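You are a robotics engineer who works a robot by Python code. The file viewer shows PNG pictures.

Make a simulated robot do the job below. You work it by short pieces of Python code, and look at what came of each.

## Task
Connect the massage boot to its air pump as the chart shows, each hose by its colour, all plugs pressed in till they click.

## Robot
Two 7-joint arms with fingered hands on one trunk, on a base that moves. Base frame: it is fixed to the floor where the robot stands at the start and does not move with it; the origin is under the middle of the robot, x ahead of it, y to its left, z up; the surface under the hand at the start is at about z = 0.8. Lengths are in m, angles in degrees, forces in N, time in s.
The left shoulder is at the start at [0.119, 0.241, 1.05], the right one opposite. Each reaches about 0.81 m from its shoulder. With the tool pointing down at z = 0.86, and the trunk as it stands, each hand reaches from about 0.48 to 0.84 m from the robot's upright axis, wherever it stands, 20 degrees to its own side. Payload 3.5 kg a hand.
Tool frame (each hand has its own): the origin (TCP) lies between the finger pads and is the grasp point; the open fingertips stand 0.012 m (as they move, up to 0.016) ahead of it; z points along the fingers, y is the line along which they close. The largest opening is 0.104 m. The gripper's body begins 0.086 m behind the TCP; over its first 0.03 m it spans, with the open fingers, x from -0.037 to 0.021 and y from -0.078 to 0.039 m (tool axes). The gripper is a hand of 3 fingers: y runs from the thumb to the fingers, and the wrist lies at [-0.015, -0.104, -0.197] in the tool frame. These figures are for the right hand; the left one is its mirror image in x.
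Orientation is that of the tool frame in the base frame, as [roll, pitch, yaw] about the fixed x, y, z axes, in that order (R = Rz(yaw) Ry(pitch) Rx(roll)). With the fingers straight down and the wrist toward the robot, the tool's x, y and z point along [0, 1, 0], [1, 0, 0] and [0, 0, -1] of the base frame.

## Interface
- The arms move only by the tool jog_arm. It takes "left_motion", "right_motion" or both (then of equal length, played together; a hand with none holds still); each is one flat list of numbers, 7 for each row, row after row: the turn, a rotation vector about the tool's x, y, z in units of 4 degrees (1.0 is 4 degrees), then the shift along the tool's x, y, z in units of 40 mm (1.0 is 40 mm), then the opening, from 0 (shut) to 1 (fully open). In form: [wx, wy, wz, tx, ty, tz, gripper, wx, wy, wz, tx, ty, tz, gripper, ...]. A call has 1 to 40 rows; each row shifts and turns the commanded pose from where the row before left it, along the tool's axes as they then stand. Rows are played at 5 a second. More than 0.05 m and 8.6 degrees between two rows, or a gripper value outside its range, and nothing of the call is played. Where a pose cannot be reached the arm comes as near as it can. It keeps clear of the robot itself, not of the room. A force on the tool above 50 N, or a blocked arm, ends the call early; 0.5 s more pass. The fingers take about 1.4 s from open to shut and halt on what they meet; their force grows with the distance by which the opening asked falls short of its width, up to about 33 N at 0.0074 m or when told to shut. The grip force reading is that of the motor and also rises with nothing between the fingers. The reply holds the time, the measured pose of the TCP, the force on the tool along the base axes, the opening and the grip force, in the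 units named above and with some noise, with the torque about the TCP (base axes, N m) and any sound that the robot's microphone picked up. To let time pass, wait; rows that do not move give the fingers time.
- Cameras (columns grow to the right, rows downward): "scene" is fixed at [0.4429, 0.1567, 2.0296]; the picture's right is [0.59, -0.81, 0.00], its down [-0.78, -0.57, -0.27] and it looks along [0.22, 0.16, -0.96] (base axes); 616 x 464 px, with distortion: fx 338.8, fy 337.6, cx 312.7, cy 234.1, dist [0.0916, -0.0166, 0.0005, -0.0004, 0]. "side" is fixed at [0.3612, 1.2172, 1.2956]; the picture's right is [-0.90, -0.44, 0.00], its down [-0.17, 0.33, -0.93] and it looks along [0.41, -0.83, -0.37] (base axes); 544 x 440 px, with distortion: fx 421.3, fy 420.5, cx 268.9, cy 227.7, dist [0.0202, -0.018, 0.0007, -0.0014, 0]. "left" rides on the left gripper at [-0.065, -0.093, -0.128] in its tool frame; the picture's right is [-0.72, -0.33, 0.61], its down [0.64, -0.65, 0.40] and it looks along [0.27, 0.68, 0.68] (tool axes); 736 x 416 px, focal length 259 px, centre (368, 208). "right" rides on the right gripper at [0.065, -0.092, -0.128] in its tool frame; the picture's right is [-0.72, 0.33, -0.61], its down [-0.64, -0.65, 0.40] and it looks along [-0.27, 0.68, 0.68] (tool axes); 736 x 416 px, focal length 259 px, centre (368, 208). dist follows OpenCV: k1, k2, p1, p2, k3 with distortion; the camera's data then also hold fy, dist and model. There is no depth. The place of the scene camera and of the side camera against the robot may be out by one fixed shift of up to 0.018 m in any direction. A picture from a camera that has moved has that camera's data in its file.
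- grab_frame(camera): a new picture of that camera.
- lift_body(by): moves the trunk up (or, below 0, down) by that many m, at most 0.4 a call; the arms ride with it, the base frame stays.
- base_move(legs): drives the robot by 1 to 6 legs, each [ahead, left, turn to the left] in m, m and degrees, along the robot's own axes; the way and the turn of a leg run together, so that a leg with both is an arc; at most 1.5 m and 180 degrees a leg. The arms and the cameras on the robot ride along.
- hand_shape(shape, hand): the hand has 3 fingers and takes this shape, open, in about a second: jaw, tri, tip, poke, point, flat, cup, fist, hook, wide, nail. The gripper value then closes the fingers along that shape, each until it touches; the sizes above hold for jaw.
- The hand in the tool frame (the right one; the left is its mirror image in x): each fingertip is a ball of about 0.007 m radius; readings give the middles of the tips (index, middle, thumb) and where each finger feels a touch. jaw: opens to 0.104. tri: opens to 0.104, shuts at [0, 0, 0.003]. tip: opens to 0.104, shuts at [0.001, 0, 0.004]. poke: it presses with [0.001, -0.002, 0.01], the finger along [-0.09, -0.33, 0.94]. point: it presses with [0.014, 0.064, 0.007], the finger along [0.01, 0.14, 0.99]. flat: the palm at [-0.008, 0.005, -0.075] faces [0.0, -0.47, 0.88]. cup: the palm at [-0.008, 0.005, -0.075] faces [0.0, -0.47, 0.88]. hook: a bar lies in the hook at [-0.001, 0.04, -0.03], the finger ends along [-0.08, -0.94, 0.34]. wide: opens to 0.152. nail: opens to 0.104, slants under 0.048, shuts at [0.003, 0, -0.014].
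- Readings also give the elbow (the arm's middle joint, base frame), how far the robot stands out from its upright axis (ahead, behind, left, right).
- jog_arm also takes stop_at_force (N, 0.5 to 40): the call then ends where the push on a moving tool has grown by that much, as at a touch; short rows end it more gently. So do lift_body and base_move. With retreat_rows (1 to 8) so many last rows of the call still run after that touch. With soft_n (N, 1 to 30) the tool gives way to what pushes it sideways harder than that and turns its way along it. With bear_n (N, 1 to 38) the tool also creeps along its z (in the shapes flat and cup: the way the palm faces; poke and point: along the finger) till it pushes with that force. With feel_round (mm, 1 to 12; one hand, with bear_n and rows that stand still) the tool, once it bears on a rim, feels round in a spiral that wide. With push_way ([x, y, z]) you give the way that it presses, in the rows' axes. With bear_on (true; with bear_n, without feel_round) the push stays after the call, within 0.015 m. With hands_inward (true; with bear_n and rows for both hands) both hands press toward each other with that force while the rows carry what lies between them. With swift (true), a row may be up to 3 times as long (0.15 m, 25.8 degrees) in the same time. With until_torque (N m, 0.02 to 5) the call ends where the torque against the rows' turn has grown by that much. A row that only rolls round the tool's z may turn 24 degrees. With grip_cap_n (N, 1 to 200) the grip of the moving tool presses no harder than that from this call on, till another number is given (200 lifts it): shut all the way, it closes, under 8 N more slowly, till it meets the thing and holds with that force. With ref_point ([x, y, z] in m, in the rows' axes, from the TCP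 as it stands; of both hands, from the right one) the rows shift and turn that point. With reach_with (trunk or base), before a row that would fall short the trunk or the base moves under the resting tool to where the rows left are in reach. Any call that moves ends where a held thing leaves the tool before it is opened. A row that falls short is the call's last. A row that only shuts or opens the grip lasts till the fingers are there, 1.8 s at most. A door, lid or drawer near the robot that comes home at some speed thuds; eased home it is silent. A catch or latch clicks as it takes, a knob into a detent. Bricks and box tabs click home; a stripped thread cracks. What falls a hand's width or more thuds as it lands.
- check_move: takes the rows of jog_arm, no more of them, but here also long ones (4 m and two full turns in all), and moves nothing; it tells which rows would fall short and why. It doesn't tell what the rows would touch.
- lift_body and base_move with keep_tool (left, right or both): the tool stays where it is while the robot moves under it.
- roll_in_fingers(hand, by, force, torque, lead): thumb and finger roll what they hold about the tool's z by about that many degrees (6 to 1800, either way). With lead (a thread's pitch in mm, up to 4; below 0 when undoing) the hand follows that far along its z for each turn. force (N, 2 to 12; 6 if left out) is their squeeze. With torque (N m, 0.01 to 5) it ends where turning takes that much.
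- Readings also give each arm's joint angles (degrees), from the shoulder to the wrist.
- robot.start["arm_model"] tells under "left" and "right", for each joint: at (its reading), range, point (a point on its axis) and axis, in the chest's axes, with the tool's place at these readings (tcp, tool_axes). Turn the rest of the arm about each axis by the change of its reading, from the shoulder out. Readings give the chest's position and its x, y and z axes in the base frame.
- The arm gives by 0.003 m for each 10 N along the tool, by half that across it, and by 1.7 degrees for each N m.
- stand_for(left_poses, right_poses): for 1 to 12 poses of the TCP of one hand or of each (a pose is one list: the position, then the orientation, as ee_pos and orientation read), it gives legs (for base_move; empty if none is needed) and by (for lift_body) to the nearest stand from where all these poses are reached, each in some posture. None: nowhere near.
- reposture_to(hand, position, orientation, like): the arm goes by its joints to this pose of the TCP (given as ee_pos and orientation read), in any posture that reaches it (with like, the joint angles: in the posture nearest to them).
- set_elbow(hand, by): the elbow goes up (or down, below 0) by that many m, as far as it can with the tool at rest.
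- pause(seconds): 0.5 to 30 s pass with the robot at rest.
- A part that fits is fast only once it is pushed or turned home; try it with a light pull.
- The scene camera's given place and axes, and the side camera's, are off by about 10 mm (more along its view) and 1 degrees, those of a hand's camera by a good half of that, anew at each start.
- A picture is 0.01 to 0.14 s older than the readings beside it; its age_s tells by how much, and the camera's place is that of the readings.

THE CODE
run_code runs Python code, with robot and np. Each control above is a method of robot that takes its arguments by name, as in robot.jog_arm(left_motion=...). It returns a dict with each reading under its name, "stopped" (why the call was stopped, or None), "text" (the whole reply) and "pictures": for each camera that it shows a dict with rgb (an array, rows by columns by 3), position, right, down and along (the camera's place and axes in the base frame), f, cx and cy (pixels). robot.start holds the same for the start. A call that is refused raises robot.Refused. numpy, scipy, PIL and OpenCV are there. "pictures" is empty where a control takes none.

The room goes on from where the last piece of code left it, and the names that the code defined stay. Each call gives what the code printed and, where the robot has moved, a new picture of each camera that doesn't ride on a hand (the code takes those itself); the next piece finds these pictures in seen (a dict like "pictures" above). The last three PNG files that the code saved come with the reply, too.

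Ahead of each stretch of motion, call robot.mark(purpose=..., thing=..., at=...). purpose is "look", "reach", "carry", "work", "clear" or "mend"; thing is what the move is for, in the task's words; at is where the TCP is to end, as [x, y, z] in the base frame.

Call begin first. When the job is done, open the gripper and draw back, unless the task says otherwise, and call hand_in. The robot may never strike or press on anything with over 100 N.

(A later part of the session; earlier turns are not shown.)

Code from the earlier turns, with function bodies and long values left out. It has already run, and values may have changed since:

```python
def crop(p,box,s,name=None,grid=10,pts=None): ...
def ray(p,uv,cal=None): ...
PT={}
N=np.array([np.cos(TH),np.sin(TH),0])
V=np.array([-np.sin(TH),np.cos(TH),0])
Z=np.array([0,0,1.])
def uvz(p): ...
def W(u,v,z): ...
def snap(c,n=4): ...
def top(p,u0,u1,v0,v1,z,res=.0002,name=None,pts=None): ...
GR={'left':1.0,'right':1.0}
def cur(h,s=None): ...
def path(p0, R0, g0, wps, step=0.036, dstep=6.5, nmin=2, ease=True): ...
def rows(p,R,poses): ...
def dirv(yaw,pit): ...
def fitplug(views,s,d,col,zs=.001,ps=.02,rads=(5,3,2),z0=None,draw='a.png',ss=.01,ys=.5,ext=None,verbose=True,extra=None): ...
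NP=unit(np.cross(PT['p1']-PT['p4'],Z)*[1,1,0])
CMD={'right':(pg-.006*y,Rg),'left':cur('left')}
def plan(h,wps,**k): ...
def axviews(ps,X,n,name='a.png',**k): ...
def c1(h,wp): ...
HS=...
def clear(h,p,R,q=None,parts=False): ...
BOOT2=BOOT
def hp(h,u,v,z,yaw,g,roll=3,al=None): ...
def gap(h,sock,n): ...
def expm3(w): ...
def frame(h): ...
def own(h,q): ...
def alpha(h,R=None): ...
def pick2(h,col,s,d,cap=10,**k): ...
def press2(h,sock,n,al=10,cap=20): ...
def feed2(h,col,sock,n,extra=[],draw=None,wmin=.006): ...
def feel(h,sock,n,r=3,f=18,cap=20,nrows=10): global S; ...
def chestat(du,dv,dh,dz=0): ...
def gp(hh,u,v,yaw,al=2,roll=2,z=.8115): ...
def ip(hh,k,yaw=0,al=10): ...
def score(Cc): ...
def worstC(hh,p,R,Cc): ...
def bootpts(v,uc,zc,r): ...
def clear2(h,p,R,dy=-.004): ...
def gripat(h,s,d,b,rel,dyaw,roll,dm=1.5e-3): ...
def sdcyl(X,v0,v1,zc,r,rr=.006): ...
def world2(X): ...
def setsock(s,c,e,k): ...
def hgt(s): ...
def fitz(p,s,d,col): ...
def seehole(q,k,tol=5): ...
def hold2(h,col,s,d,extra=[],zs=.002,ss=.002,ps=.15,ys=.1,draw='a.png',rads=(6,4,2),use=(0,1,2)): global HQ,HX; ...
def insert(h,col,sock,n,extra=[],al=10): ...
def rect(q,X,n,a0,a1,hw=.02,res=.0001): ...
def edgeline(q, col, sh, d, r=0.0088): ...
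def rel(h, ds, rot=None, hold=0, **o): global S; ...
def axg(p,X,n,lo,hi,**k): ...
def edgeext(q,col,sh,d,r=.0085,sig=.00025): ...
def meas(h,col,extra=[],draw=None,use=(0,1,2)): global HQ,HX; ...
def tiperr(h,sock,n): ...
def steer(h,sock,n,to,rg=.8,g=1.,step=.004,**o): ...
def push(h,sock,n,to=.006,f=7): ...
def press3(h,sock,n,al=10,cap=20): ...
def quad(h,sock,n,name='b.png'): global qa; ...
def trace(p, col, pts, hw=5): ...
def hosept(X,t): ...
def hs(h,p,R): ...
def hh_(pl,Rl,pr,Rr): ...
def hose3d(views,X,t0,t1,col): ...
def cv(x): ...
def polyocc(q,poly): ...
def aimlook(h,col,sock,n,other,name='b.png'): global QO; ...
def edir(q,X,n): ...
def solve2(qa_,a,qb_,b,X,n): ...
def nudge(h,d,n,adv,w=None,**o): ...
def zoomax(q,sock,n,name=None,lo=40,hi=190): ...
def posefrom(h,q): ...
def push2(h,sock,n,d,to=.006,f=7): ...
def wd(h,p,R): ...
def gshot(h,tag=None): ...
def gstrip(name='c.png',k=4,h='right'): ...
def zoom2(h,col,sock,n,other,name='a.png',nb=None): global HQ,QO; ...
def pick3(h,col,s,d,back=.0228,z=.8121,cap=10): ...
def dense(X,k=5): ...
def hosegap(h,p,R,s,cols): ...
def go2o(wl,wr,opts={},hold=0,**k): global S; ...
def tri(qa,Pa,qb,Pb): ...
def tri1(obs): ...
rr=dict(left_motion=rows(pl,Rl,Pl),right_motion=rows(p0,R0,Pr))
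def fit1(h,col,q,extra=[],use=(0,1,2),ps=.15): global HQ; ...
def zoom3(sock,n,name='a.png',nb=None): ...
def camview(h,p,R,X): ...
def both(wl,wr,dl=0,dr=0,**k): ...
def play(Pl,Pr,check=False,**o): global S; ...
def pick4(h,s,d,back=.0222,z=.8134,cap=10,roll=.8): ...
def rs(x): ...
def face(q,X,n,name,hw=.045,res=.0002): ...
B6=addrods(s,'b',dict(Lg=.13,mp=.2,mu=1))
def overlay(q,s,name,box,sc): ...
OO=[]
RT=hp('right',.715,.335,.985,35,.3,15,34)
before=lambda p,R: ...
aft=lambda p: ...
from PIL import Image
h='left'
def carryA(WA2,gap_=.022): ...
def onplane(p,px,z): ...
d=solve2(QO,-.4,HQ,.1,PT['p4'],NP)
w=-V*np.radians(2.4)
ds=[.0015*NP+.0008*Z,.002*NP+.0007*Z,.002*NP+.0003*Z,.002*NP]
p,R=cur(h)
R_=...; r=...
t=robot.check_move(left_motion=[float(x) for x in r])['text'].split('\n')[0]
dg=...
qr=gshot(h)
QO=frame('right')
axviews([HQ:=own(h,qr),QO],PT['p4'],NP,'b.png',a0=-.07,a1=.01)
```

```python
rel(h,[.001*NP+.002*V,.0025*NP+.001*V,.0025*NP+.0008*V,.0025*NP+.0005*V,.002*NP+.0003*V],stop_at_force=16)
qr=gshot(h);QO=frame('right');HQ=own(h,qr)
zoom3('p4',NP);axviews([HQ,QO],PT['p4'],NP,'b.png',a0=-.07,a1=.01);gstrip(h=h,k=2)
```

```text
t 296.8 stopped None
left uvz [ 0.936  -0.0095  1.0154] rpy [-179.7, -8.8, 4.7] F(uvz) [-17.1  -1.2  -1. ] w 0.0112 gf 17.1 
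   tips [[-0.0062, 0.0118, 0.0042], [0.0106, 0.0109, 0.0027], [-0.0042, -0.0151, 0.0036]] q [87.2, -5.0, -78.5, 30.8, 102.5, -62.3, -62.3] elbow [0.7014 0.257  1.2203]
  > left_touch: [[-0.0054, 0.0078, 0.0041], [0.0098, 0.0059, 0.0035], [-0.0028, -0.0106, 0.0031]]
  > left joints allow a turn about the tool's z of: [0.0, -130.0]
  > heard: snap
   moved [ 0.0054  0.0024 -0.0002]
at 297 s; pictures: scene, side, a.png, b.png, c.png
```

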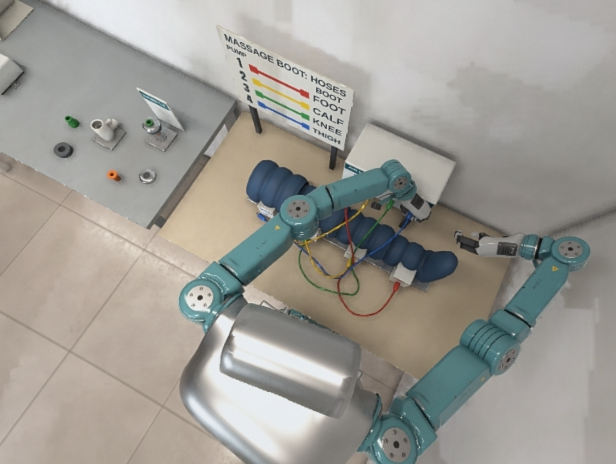

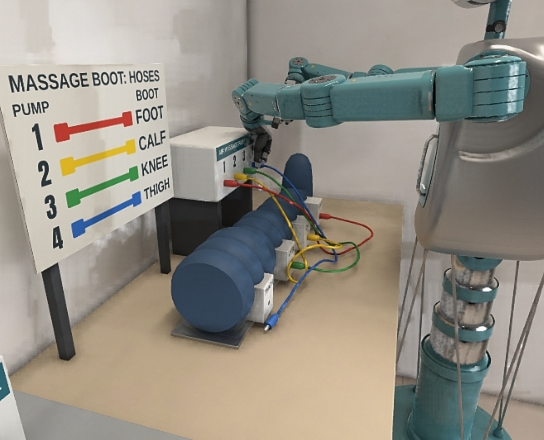

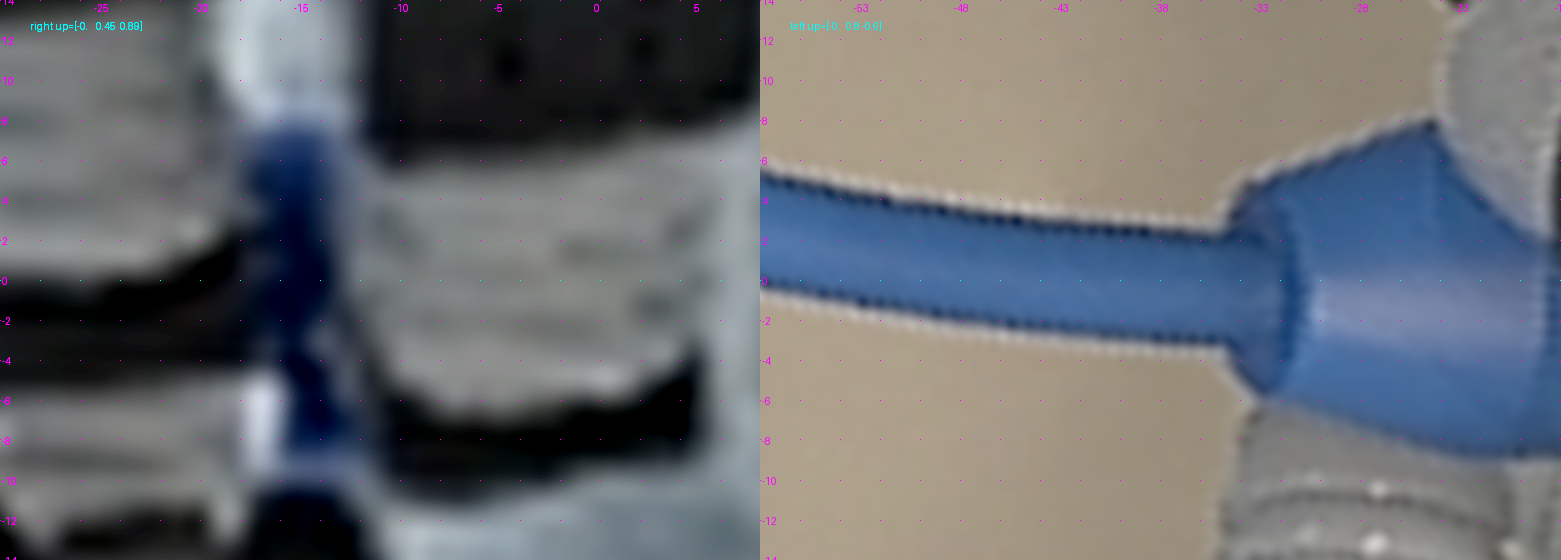

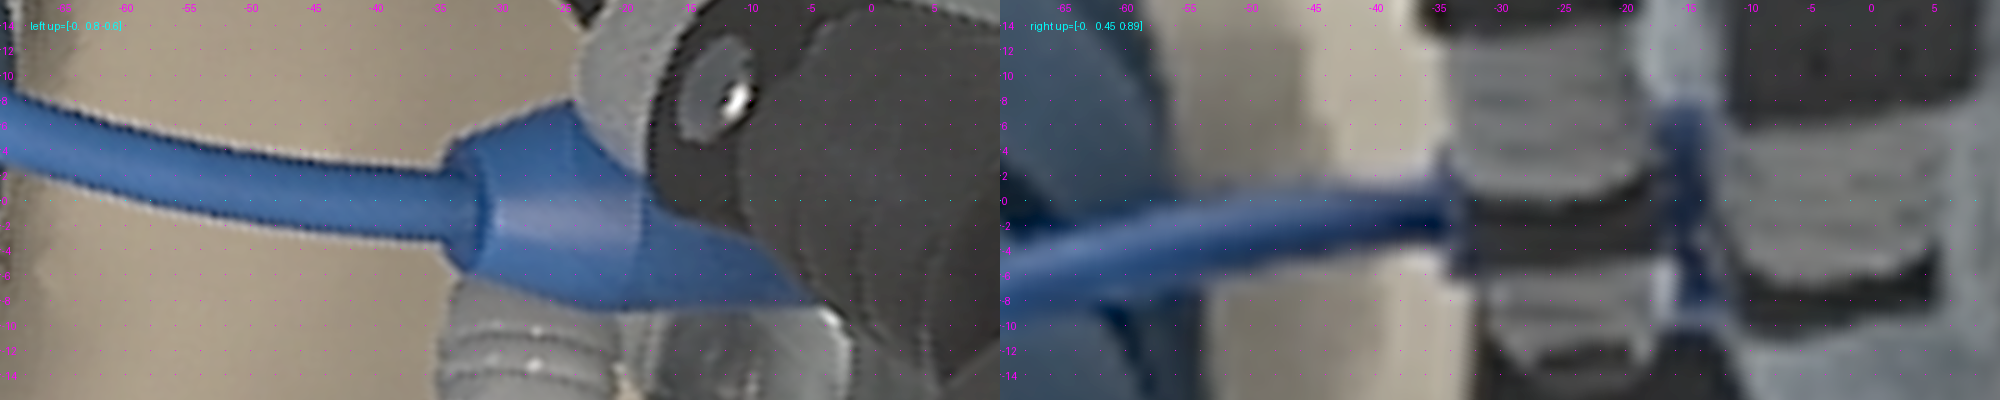

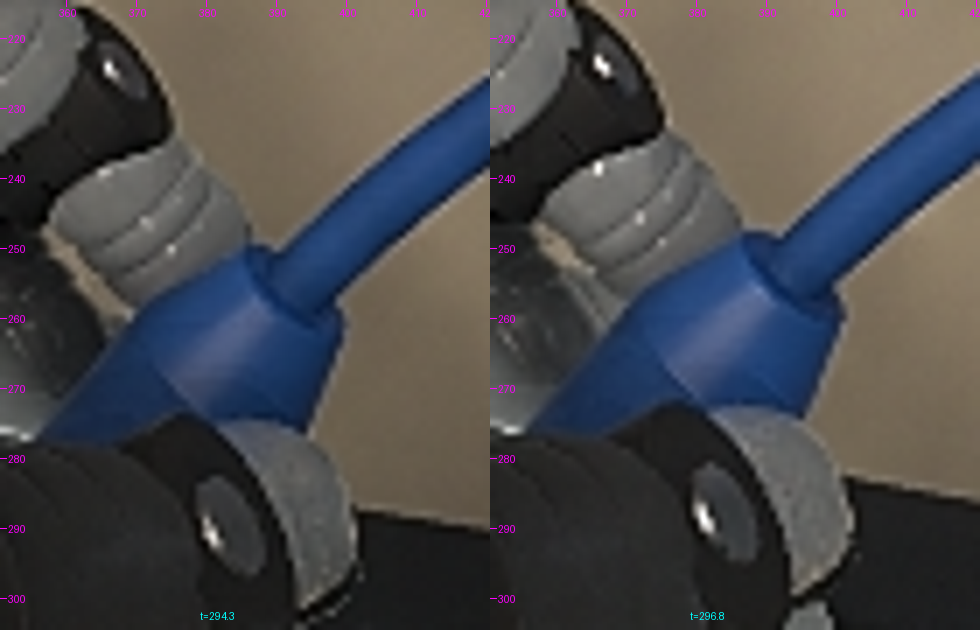

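```python
sd_=snap('side',4);sc_=snap('scene',4)
crop(sd_,(235,230,385,345),8,grid=10).save('a.png') if False else None
Image.fromarray(sd_['rgb']).crop((235,210,385,345)).resize((1200,1080),Image.BICUBIC).save('a.png')
Image.fromarray(sc_['rgb']).crop((240,185,420,325)).resize((1260,980),Image.BICUBIC).save('b.png')
Image.fromarray(frame('left')['rgb']).resize((1472,832)).save('c.png')
```

```text
at 297 s; pictures: a.png, b.png, c.png
```

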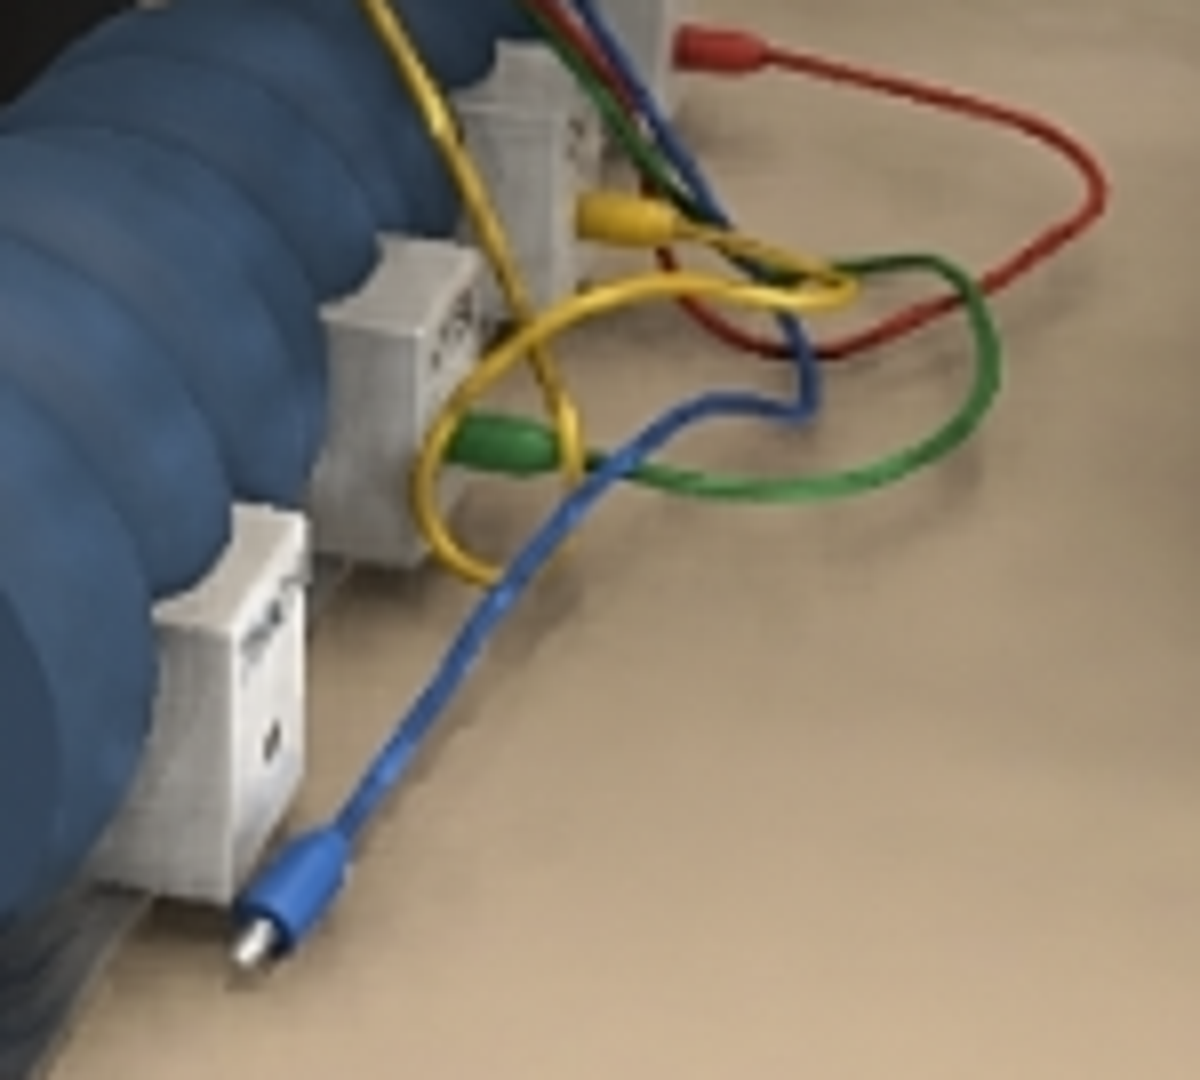

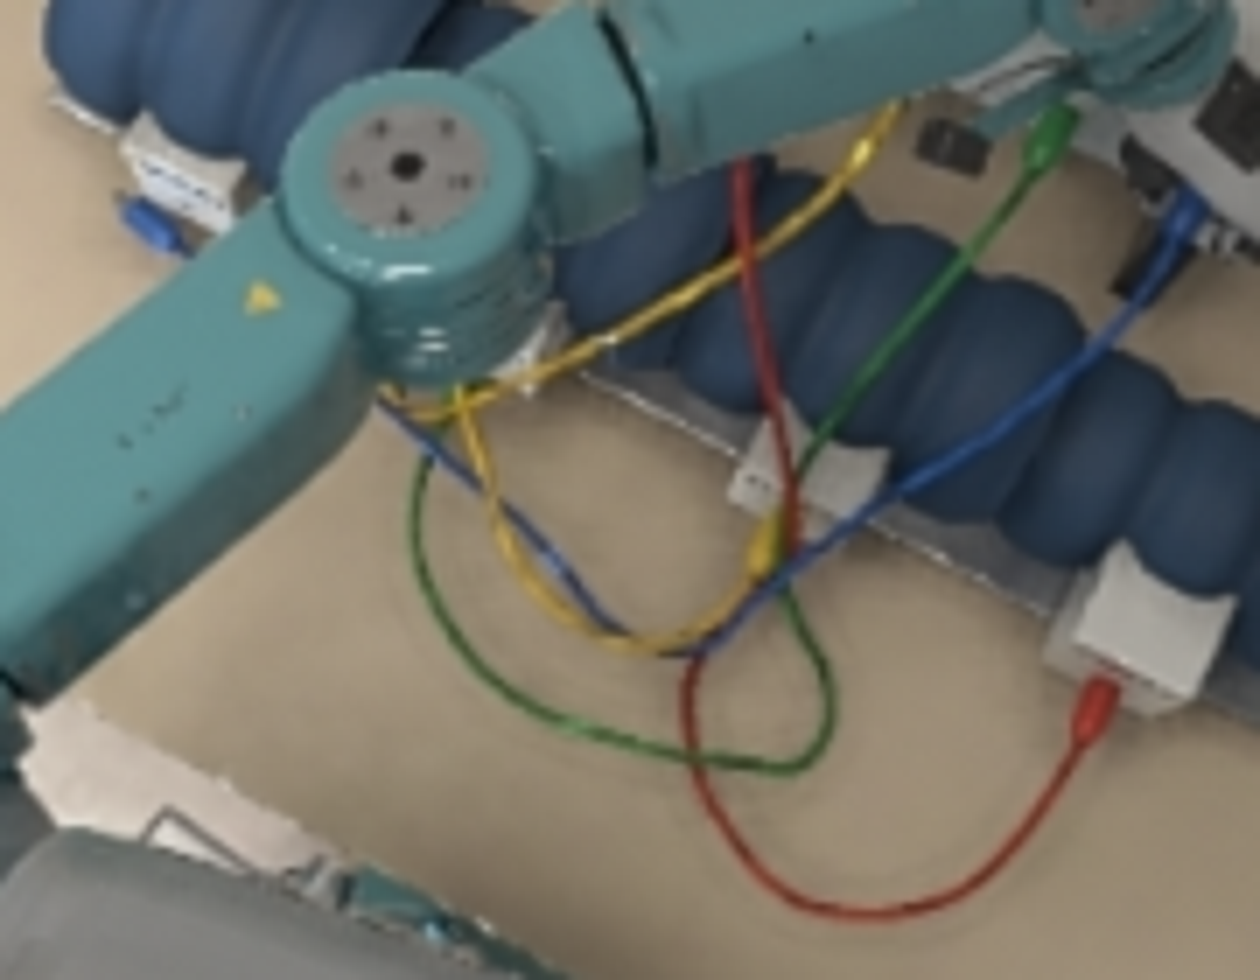

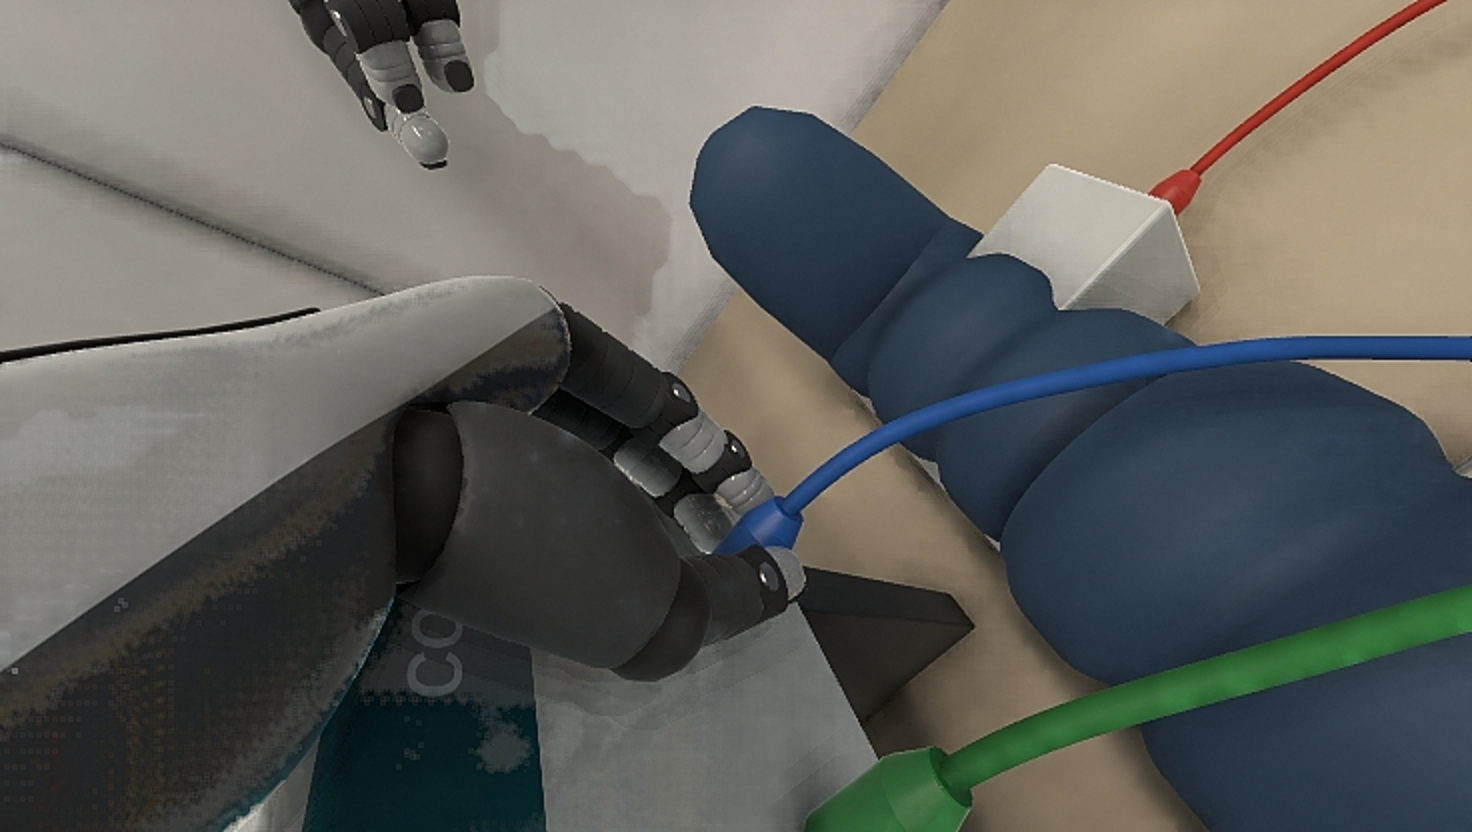

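```python
X=tri1([(sd_,(235+265/8-.5,210+925/8-.5)),(sc_,(240+130/7-.5,185+205/7-.5))]);print(uvz(X))
sB,dB=fitplug([sd_,sc_],W(uvz(X)[0],uvz(X)[1],.809),dirv(np.radians(75),0),'b',zs=.001,ss=.01,ps=.03,ys=.3,rads=(3,2,1.5),draw='a.png')
def zplane(q,x,z):
    t,d=ray(q,np.array(x,float));return t+d*(z-t[2])/d[2]
def uplane(q,x,u):
    t,d=ray(q,np.array(x,float));return t+d*(u-t@N)/(d@N)
for x in [(232,630),(232,900),(303,512),(300,775),(272,740)]:
    print(x,uvz(uplane(sd_,(235+x[0]/8-.5,210+x[1]/8-.5),.758)))
print('plug',uvz(zplane(sd_,(235+265/8-.5,210+928/8-.5),.809)),uvz(zplane(sd_,(235+335/8-.5,210+840/8-.5),.809)))
top(sc_,.62,.85,.35,.65,.809,res=.0003,name='b.png')
print(BOOT2); print(HS.shape); print(np.round(HS,3))
```

```text
res px [array([-0.4, -0.1]), array([-0.1,  0.2])]
[0.7481 0.4817 0.8135]
shoulder [0.7502 0.4779 0.8099] yaw 76.1 pitch -0.8 sd [0.0011 0.0019 0.0009] [3.5 1.7] n [20, 15] rms 0.50
(232, 630) [0.758  0.476  0.8916]
(232, 900) [0.758  0.4754 0.8142]
(303, 512) [0.758  0.4183 0.8943]
(300, 775) [0.758  0.4182 0.8158]
(272, 740) [0.758  0.4432 0.8414]
plug [0.7488 0.477  0.809 ] [0.7434 0.4345 0.809 ]
(array([[ 0.85 ,  0.53 ,  0.888],
       [ 0.85 ,  0.36 ,  0.88 ],
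       [ 0.85 ,  0.18 ,  0.872],
       [ 0.85 ,  0.   ,  0.864],
       [ 0.85 , -0.17 ,  0.858],
       [ 0.85 , -0.19 ,  0.95 ]]), array([0.08 , 0.072, 0.063, 0.055, 0.04 ]))
(45, 4)
[[-0.018  0.021 -0.076  0.01 ]
 [-0.017  0.029 -0.061  0.01 ]
 [-0.017  0.037 -0.047  0.01 ]
 [-0.016  0.045 -0.032  0.01 ]
 [-0.016  0.045 -0.032  0.01 ]
 [-0.015  0.042 -0.025  0.009]
 [-0.014  0.04  -0.017  0.009]
 [-0.013  0.037 -0.01   0.009]
 [-0.013  0.037 -0.01   0.009]
 [-0.012  0.032 -0.005  0.008]
 [-0.012  0.028  0.     0.008]
 [-0.011  0.023  0.005  0.008]
 [ 0.013  0.021 -0.076  0.01 ]
 [ 0.012  0.027 -0.06   0.01 ]
 [ 0.01   0.034 -0.044  0.01 ]
 [ 0.009  0.04  -0.028  0.01 ]
 [ 0.009  0.04  -0.028  0.01 ]
 [ 0.008  0.038 -0.021  0.009]
 [ 0.008  0.036 -0.015  0.009]
 [ 0.007  0.034 -0.008  0.009]
 [ 0.007  0.034 -0.008  0.009]
 [ 0.007  0.03  -0.004  0.008]
 [ 0.006  0.027  0.001  0.008]
 [ 0.006  0.023  0.005  0.008]
 [ 0.    -0.04  -0.085  0.015]
 [ 0.    -0.039 -0.07   0.014]
 [ 0.    -0.039 -0.055  0.012]
 [ 0.    -0.038 -0.04   0.011]
 [ 0.    -0.038 -0.04   0.011]
 [ 0.    -0.036 -0.031  0.01 ]
 [ 0.    -0.033 -0.021  0.01 ]
 [ 0.    -0.031 -0.012  0.009]
 [ 0.    -0.031 -0.012  0.009]
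 [ 0.    -0.029 -0.007  0.009]
 [ 0.    -0.027 -0.001  0.009]
 [ 0.    -0.025  0.004  0.008]
 [-0.018  0.021 -0.076  0.011]
 [-0.019  0.004 -0.087  0.013]
 [-0.02  -0.013 -0.097  0.014]
 [-0.021 -0.03  -0.108  0.016]
 [ 0.012  0.021 -0.076  0.011]
 [ 0.01   0.004 -0.087  0.013]
 [ 0.007 -0.013 -0.097  0.014]
 [ 0.005 -0.03  -0.108  0.016]
 [ 0.068 -0.095 -0.131  0.022]]
at 297 s; pictures: a.png, b.png
```

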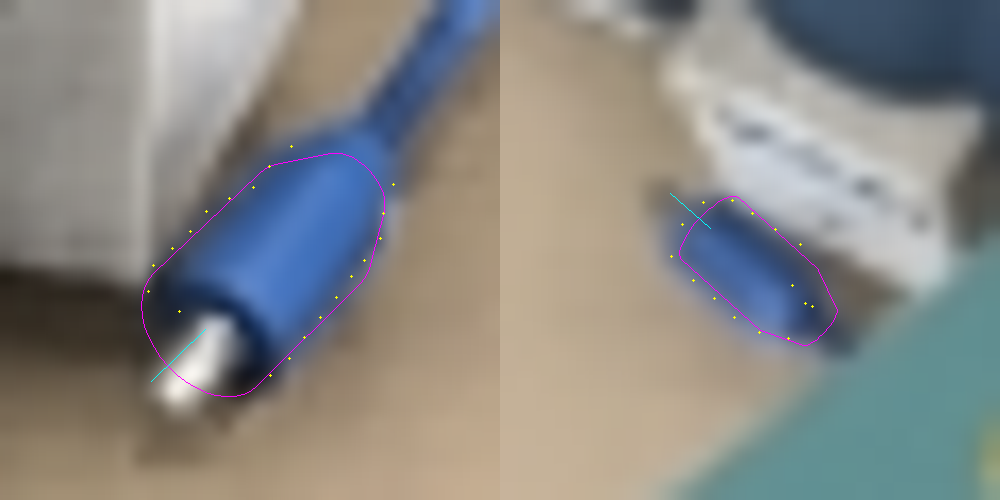

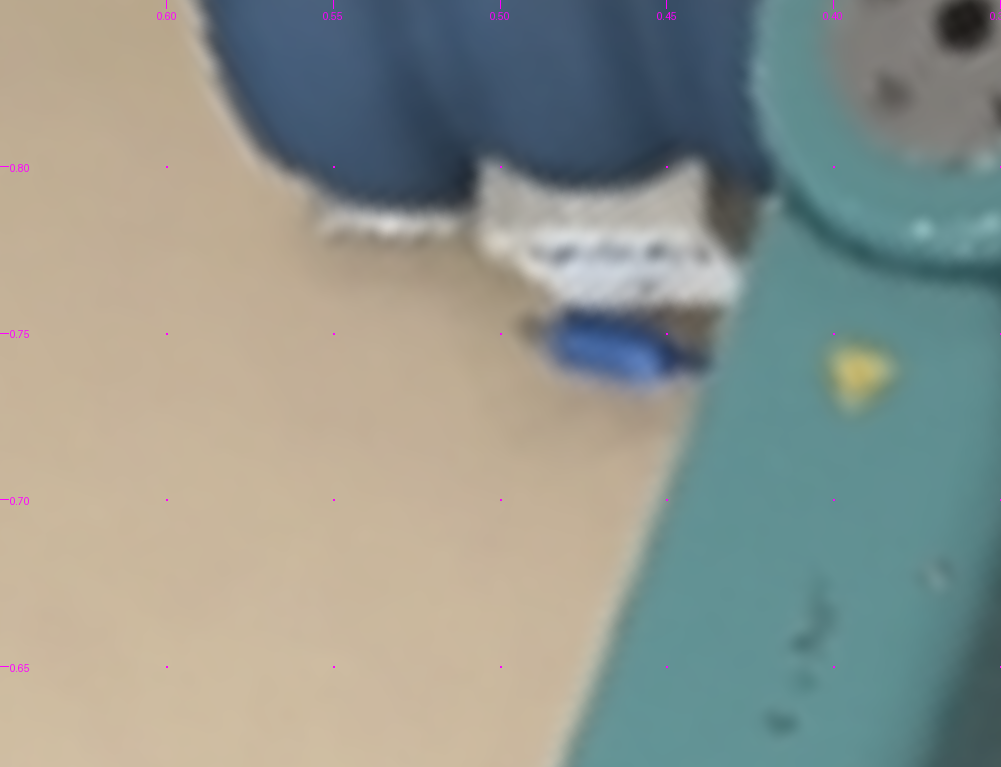

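```python
p,R=cur('left');print(uvz(p))
save=dict(CMD);g0=dict(GR)
pr_=p-.002*NP;Rr_=R
CMD['left']=(pr_,Rr_);GR['left']=.28
LH=hp('left',.705,.385,.925,78,.22,15,2)
wl=[(pr_-.012*N+.03*Z,R,.28),hp('left',.86,.04,1.10,8,.28,3,10),hp('left',.76,.25,1.07,45,.25,8,6),LH]
RS=hp('right',.72,.14,1.07,35,.3,15,34)
wr=[hp('right',.82,-.08,1.13,37,.3,12,36),RS]
Pl,Pr=both(wl,wr,dr=7,step=.044,dstep=8)
print(len(Pl));play(Pl,Pr,check=True)
for (p_,R_,g_),(pr2,Rr2,_) in zip(Pl,Pr):
    print(uvz(p_),np.round(clear('left',p_,R_),3),uvz(pr2),np.round(clear('right',pr2,Rr2),3),hh_(p_,R_,pr2,Rr2)[0],round(wd('left',p_,R_),3),round(wd('right',pr2,Rr2),3))
for nm,L_ in [('hose',hp('left',.733,.385,.822,78,.2,18,2)),('out',hp('left',.645,.395,.825,65,.2,10,2)),('pick',hp('left',.68,.455,.812,50,.28,1,2)),('ins',hp('left',.735,.447,.846,0,0,0,10))]:
    print(nm,np.round(clear('left',*L_[:2]),3),hh_(*L_[:2],*RS[:2]),hh_(*L_[:2],*RT[:2]),wd('left',*L_[:2]))
print(camview('right',*RS[:2],W(.74,.42,.81)),camview('left',*LH[:2],W(.74,.42,.81)),camview('right',*RT[:2],PT['thigh']))
CMD.update(save);GR.update(g0)
```

```text
[ 0.936  -0.0095  1.0154]
18
18 left hand would fall short: row 11, 12, 13, 14 (row 11: joint 4 at its end (1 is at the shoulder); short by 0.014 m and 3.0 degrees; another posture of the arm reaches the last pose; with reach_with the robot looks for a place from which the rows are in reach)
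[ 0.9296 -0.0103  1.0291] [0.006 0.108] [ 0.9071 -0.1607  1.1218] [0.05  0.132] 0.09 0.568 0.577
[ 0.9149 -0.0071  1.0559] [0.02  0.127] [ 0.9071 -0.1607  1.1218] [0.05  0.132] 0.078 0.548 0.577
[0.89   0.0104 1.0835] [0.042 0.145] [ 0.9071 -0.1607  1.1218] [0.05  0.132] 0.084 0.508 0.577
[0.8631 0.0366 1.0997] [0.066 0.156] [ 0.9071 -0.1607  1.1218] [0.05  0.132] 0.109 0.463 0.577
[0.8387 0.0693 1.0989] [0.087 0.154] [ 0.9071 -0.1607  1.1218] [0.05  0.132] 0.147 0.416 0.577
[0.8193 0.1056 1.0957] [0.102 0.146] [ 0.9071 -0.1607  1.1218] [0.05  0.132] 0.189 0.374 0.577
[0.8026 0.143  1.0912] [0.115 0.14 ] [ 0.9071 -0.1607  1.1218] [0.05  0.132] 0.232 0.338 0.577
[0.7874 0.1809 1.0853] [0.126 0.137] [ 0.8957 -0.1522  1.1239] [0.057 0.13 ] 0.262 0.305 0.564
[0.7727 0.2188 1.0779] [0.137 0.131] [ 0.8717 -0.133   1.1272] [0.065 0.13 ] 0.279 0.276 0.536
[0.7576 0.2556 1.0682] [0.15  0.125] [ 0.8416 -0.1051  1.1295] [0.088 0.136] 0.288 0.248 0.5
[0.7433 0.2889 1.0495] [0.165 0.111] [ 0.8152 -0.0735  1.1299] [0.115 0.15 ] 0.295 0.224 0.467
[0.7312 0.3178 1.0227] [0.186 0.089] [ 0.792  -0.0397  1.1271] [0.138 0.17 ] 0.297 0.212 0.438
[0.7209 0.3429 0.9916] [0.207 0.066] [ 0.7714 -0.0047  1.1206] [0.158 0.185] 0.293 0.211 0.414
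[0.7122 0.3654 0.9582] [0.227 0.05 ] [0.7536 0.0312 1.1111] [0.176 0.179] 0.287 0.221 0.394
[0.7072 0.379  0.9356] [0.238 0.042] [0.739  0.0678 1.0991] [0.191 0.171] 0.266 0.233 0.382
[0.705 0.385 0.925] [0.243 0.038] [0.7277 0.1047 1.085 ] [0.202 0.162] 0.232 0.239 0.377
[0.705 0.385 0.925] [0.243 0.038] [0.7221 0.1288 1.0749] [0.208 0.154] 0.207 0.239 0.378
[0.705 0.385 0.925] [0.243 0.038] [0.72 0.14 1.07] [0.209 0.148] 0.195 0.239 0.38
hose [ 0.248 -0.006] (np.float64(0.235), (np.int64(44), np.int64(22))) (np.float64(0.055), (np.int64(68), np.int64(19))) 0.3366823433331587
out [0.315 0.075] (np.float64(0.263), (np.int64(40), np.int64(23))) (np.float64(0.082), (np.int64(40), np.int64(23))) 0.3041016569225748
pick [0.318 0.043] (np.float64(0.309), (np.int64(40), np.int64(23))) (np.float64(0.106), (np.int64(40), np.int64(23))) 0.36732602048168955
ins [0.268 0.015] (np.float64(0.286), (np.int64(36), np.int64(11))) (np.float64(0.079), (np.int64(40), np.int64(23))) 0.42766608129491973
(array([ 0.68 , -0.018,  1.115]), array([265., 241.]), np.float64(0.537), array([0.  , 0.57, 0.82])) (array([0.584, 0.342, 1.017]), array([422., 326.]), np.float64(0.271), array([-0.  ,  0.94,  0.35])) (array([0.675, 0.177, 1.03 ]), array([271., 279.]), np.float64(0.339), array([-0.  ,  0.57,  0.82]))
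at 297 s; pictures: scene, side
```

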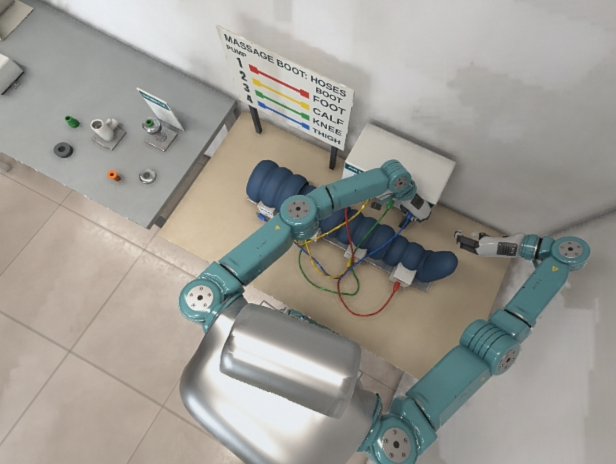

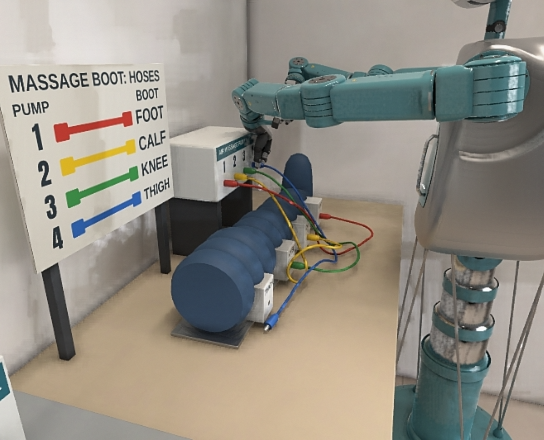

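```python
save=dict(CMD);g0=dict(GR)
CMD['left']=(pr_,Rr_);GR['left']=.28
LH=hp('left',.705,.385,.885,76,.2,20,2)
wl=[(pr_-.012*N+.03*Z,R,.28),hp('left',.875,.04,1.085,2,.28,2,8),hp('left',.81,.26,1.055,8,.26,3,4),hp('left',.735,.365,.965,42,.22,10,2),LH]
Pl,Pr=both(wl,wr,dr=7,step=.044,dstep=8)
print(len(Pl));play(Pl,Pr,check=True)
for (p_,R_,g_),(pr2,Rr2,_) in zip(Pl,Pr):
    print(uvz(p_),np.round(clear('left',p_,R_),3),round(hosegap('left',p_,R_,OO,list(OO.cols) if hasattr(OO,'cols') else ['r','y','g']),3) if True else '',uvz(pr2),hh_(p_,R_,pr2,Rr2)[0],round(wd('left',p_,R_),3),round(wd('right',pr2,Rr2),3))
nxt=[hp('left',.7255,.385,.823,76,.2,25,2),hp('left',.64,.395,.828,62,.2,12,2),hp('left',.68,.455,.812,50,.28,1,2),hp('left',.71,.447,.846,0,0,0,4),hp('left',.74,.447,.846,0,0,0,10)]
c1('left',wl+nxt[:2]) if len(plan('left',wl+nxt[:2]))<=280 else print('long')
rr=rows(*CMD['left'],path(*CMD['left'],.28,wl+nxt,step=.06,dstep=12));print(len(rr)//7,robot.check_move(left_motion=rr)['text'])
print([np.round(clear('left',*x[:2]),3) for x in nxt])
CMD.update(save);GR.update(g0)
```

```text
19
19 every row is in reach
Traceback (most recent call last):
  File "code250", line 8, in <module>
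    print(uvz(p_),np.round(clear('left',p_,R_),3),round(hosegap('left',p_,R_,OO,list(OO.cols) if hasattr(OO,'cols') else ['r','y','g']),3) if True else '',uvz(pr2),hh_(p_,R_,pr2,Rr2)[0],round(wd('left',p_,R_),3),round(wd('right',pr2,Rr2),3))
                                                        ~~~~~~~^^^^^^^^^^^^^^^^^^^^^^^^^^^^^^^^^^^^^^^^^^^^^^^^^^^^^^^^^^^^^^^^^^^^^^^^
  File "code183", line 3, in hosegap
    a,ra=hs(h,p,R);a=a@UV.T;X=np.vstack([dense(s.X(c)) for c in cols]);return (np.linalg.norm(a[:,None]-X,axis=2)-ra[:,None]-.003).min()
                                               ^^^
AttributeError: 'list' object has no attribute 'X'
at 297 s; pictures: scene, side
```

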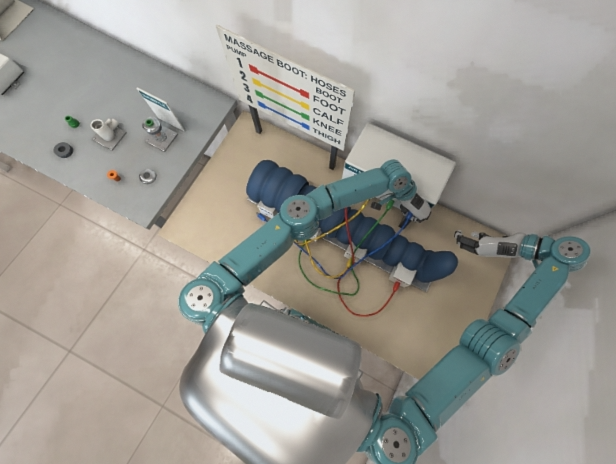

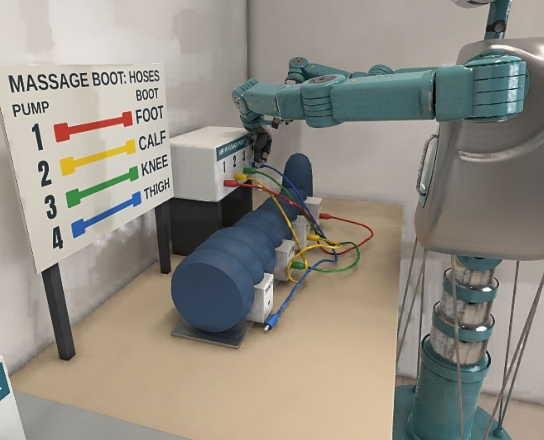

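```python
for (p_,R_,g_),(pr2,Rr2,_) in zip(Pl,Pr):
    print(uvz(p_),np.round(clear('left',p_,R_),3),round(hosegap('left',p_,R_,B6,['r','y','g']),3),uvz(pr2),round(hosegap('right',pr2,Rr2,B6,['r','y','g']),3),hh_(p_,R_,pr2,Rr2)[0],round(wd('left',p_,R_),3),round(wd('right',pr2,Rr2),3))
nxt=[hp('left',.7255,.385,.823,76,.2,25,2),hp('left',.64,.395,.828,62,.2,12,2),hp('left',.68,.455,.812,50,.28,1,2),hp('left',.71,.447,.846,0,0,0,4),hp('left',.74,.447,.846,0,0,0,10)]
rr=rows(*CMD['left'],path(*CMD['left'],.28,wl+nxt,step=.06,dstep=12));print(len(rr)//7,robot.check_move(left_motion=rr)['text'])
print([np.round(clear('left',*x[:2]),3) for x in nxt],[round(hosegap('left',*x[:2],B6,['r','y','g']),3) for x in nxt])
CMD.update(save);GR.update(g0);print(GR,save.keys())
```

```text
[ 0.9295 -0.0103  1.0297] [0.007 0.108] 0.038 [ 0.9071 -0.1607  1.1218] 0.221 0.09 0.568 0.577
[ 0.9135 -0.0054  1.0566] [0.022 0.127] 0.049 [ 0.9071 -0.1607  1.1218] 0.221 0.078 0.548 0.577
[0.8886 0.0205 1.0794] [0.045 0.141] 0.06 [ 0.9071 -0.1607  1.1218] 0.221 0.094 0.51 0.577
[0.8665 0.0563 1.0847] [0.065 0.141] 0.069 [ 0.9071 -0.1607  1.1218] 0.221 0.129 0.473 0.577
[0.8525 0.0967 1.082 ] [0.078 0.133] 0.069 [ 0.9071 -0.1607  1.1218] 0.221 0.17 0.446 0.577
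[0.8425 0.1382 1.0776] [0.086 0.121] 0.072 [ 0.9071 -0.1607  1.1218] 0.221 0.213 0.426 0.577
[0.8338 0.1798 1.0718] [0.094 0.114] 0.071 [ 0.9071 -0.1607  1.1218] 0.221 0.256 0.411 0.577
[0.8241 0.221  1.0645] [0.102 0.106] 0.063 [ 0.8957 -0.1522  1.1239] 0.216 0.29 0.398 0.564
[0.8099 0.2602 1.0549] [0.115 0.098] 0.078 [ 0.8717 -0.133   1.1272] 0.206 0.311 0.386 0.536
[0.7928 0.2903 1.0411] [0.127 0.085] 0.096 [ 0.8416 -0.1051  1.1295] 0.193 0.32 0.358 0.5
[0.7735 0.3193 1.0202] [0.148 0.071] 0.12 [ 0.8152 -0.0735  1.1299] 0.182 0.323 0.333 0.467
[0.7548 0.3439 0.9963] [0.172 0.052] 0.118 [ 0.792  -0.0397  1.1271] 0.172 0.322 0.314 0.438
[0.7396 0.3609 0.9733] [0.193 0.04 ] 0.1 [ 0.7714 -0.0047  1.1206] 0.159 0.314 0.3 0.414
[0.7294 0.3692 0.954 ] [0.207 0.034] 0.087 [0.7536 0.0312 1.1111] 0.145 0.292 0.288 0.394
[0.7203 0.3755 0.9357] [0.221 0.031] 0.077 [0.739  0.0678 1.0991] 0.133 0.266 0.278 0.382
[0.7126 0.3806 0.9179] [0.234 0.029] 0.068 [0.7277 0.1047 1.085 ] 0.127 0.239 0.272 0.377
[0.7072 0.3838 0.9007] [0.246 0.027] 0.059 [0.7221 0.1288 1.0749] 0.119 0.223 0.272 0.378
[0.7053 0.3849 0.8899] [0.25  0.026] 0.054 [0.72 0.14 1.07] 0.115 0.217 0.274 0.38
[0.705 0.385 0.885] [0.251 0.026] 0.051 [0.72 0.14 1.07] 0.115 0.22 0.276 0.38
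23 every row is in reach
left fingertips at the last pose, as now bent (base frame): [[0.67, 0.54, 0.84], [0.686, 0.543, 0.844], [0.667, 0.567, 0.842]]
[array([0.256, 0.006]), array([0.318, 0.081]), array([0.318, 0.043]), array([0.285, 0.037]), array([0.265, 0.01 ])] [np.float64(0.023), np.float64(0.074), np.float64(0.084), np.float64(0.066), np.float64(0.061)]
{'left': 0.0, 'right': 0.3} dict_keys(['right', 'left'])
at 297 s; pictures: scene, side
```

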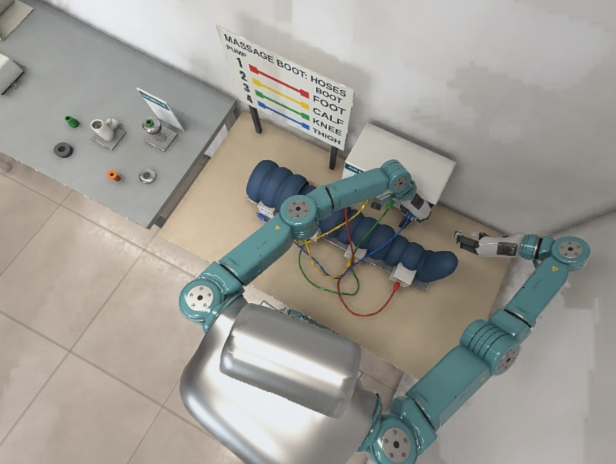

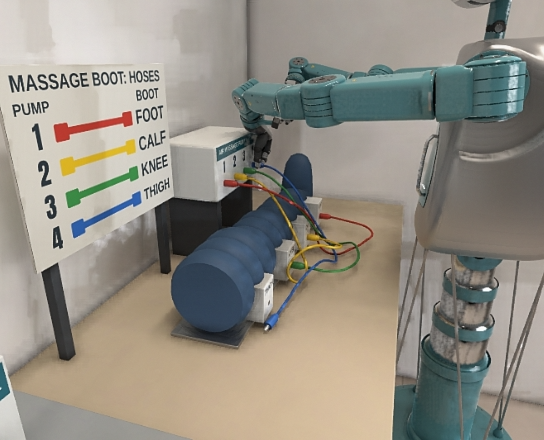

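```python
h='left'
robot.mark(purpose='clear',thing='blue hose plug in pump socket 4',at=[float(x) for x in cur(h)[0]-.012*N+.03*Z])
GR[h]=.28;rel(h,[-.004*N-.0015*V,-.005*N-.0015*V]);CMD[h]=cur(h)
p,R=cur(h)
RS=hp('right',.72,.21,1.04,35,.3,15,34)
wl[0]=(p-.012*N+.03*Z,R,.28);wr=[hp('right',.82,-.08,1.13,37,.3,12,36),RS]
Pl,Pr=both(wl,wr,dr=7,step=.044,dstep=8)
print(min(hh_(a[0],a[1],b[0],b[1])[0] for a,b in zip(Pl,Pr)),min(hosegap('right',b[0],b[1],B6,['r','y','g']) for b in Pr))
r=dict(left_motion=rows(*CMD['left'],Pl),right_motion=rows(*CMD['right'],Pr));t=robot.check_move(**r)['text'].split('\n')[0];print(len(Pl),t)
if t.startswith('every'):
    robot.mark(purpose='reach',thing='blue hose just behind its free plug',at=[float(x) for x in nxt[0][0]])
    play(Pl,Pr)
    QL=frame('left');QR=frame('right');sd_=snap('side',4);sc_=snap('scene',4)
    Image.fromarray(QL['rgb']).resize((1472,832),Image.BICUBIC).save('a.png');Image.fromarray(QR['rgb']).resize((1472,832),Image.BICUBIC).save('b.png')
    Image.fromarray(sd_['rgb']).crop((235,210,385,345)).resize((1200,1080),Image.BICUBIC).save('c.png')
```

```text
t 297.6 stopped None
left uvz [ 0.9347 -0.0098  1.0156] rpy [-179.5, -9.3, 5.3] F(uvz) [-0.2 -0.9  0.6] w 0.0174 gf 0.1 
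   tips [[-0.0061, 0.0159, 0.0047], [0.0107, 0.0141, 0.0024], [-0.0043, -0.018, 0.0035]] q [86.9, -2.3, -79.4, 37.1, 100.8, -60.6, -58.1] elbow [0.7082 0.2688 1.2221]
  > left joints allow a turn about the tool's z of: [0.0, -130.0]
   moved [-0.0014 -0.0003  0.0002]
0.078 0.10236150560622215
20 every row is in reach
t 302.4 stopped None
left uvz [0.7067 0.3848 0.8841] rpy [159.8, -1.9, 84.9] F(uvz) [-0.9 -1.1 -0.1] w 0.0223 gf 0.1 
   tips [[-0.0058, 0.0177, 0.0038], [0.0107, 0.0178, 0.0038], [0.0, -0.0191, 0.0036]] q [65.0, 85.0, -122.1, 134.8, -38.6, -51.4, 110.9] elbow [0.4804 0.6375 1.2193]
right uvz [0.72   0.2086 1.0407] rpy [161.8, 32.4, -146.6] F(uvz) [0.2 0.6 0.2] w 0.0317 gf 0.0 
   tips [[0.0064, 0.0222, 0.0046], [-0.0107, 0.0235, 0.0039], [-0.0001, -0.0222, 0.003]] q [51.3, 8.1, -54.2, 102.7, -102.1, 65.4, 111.8] elbow [ 0.5908 -0.1803  1.0612]
  > left joints allow a turn about the tool's z of: [40.0, -100.0]
  > right joints allow a turn about the tool's z of: [60.0, -210.0]
at 302 s; pictures: scene, side, a.png, b.png, c.png
```

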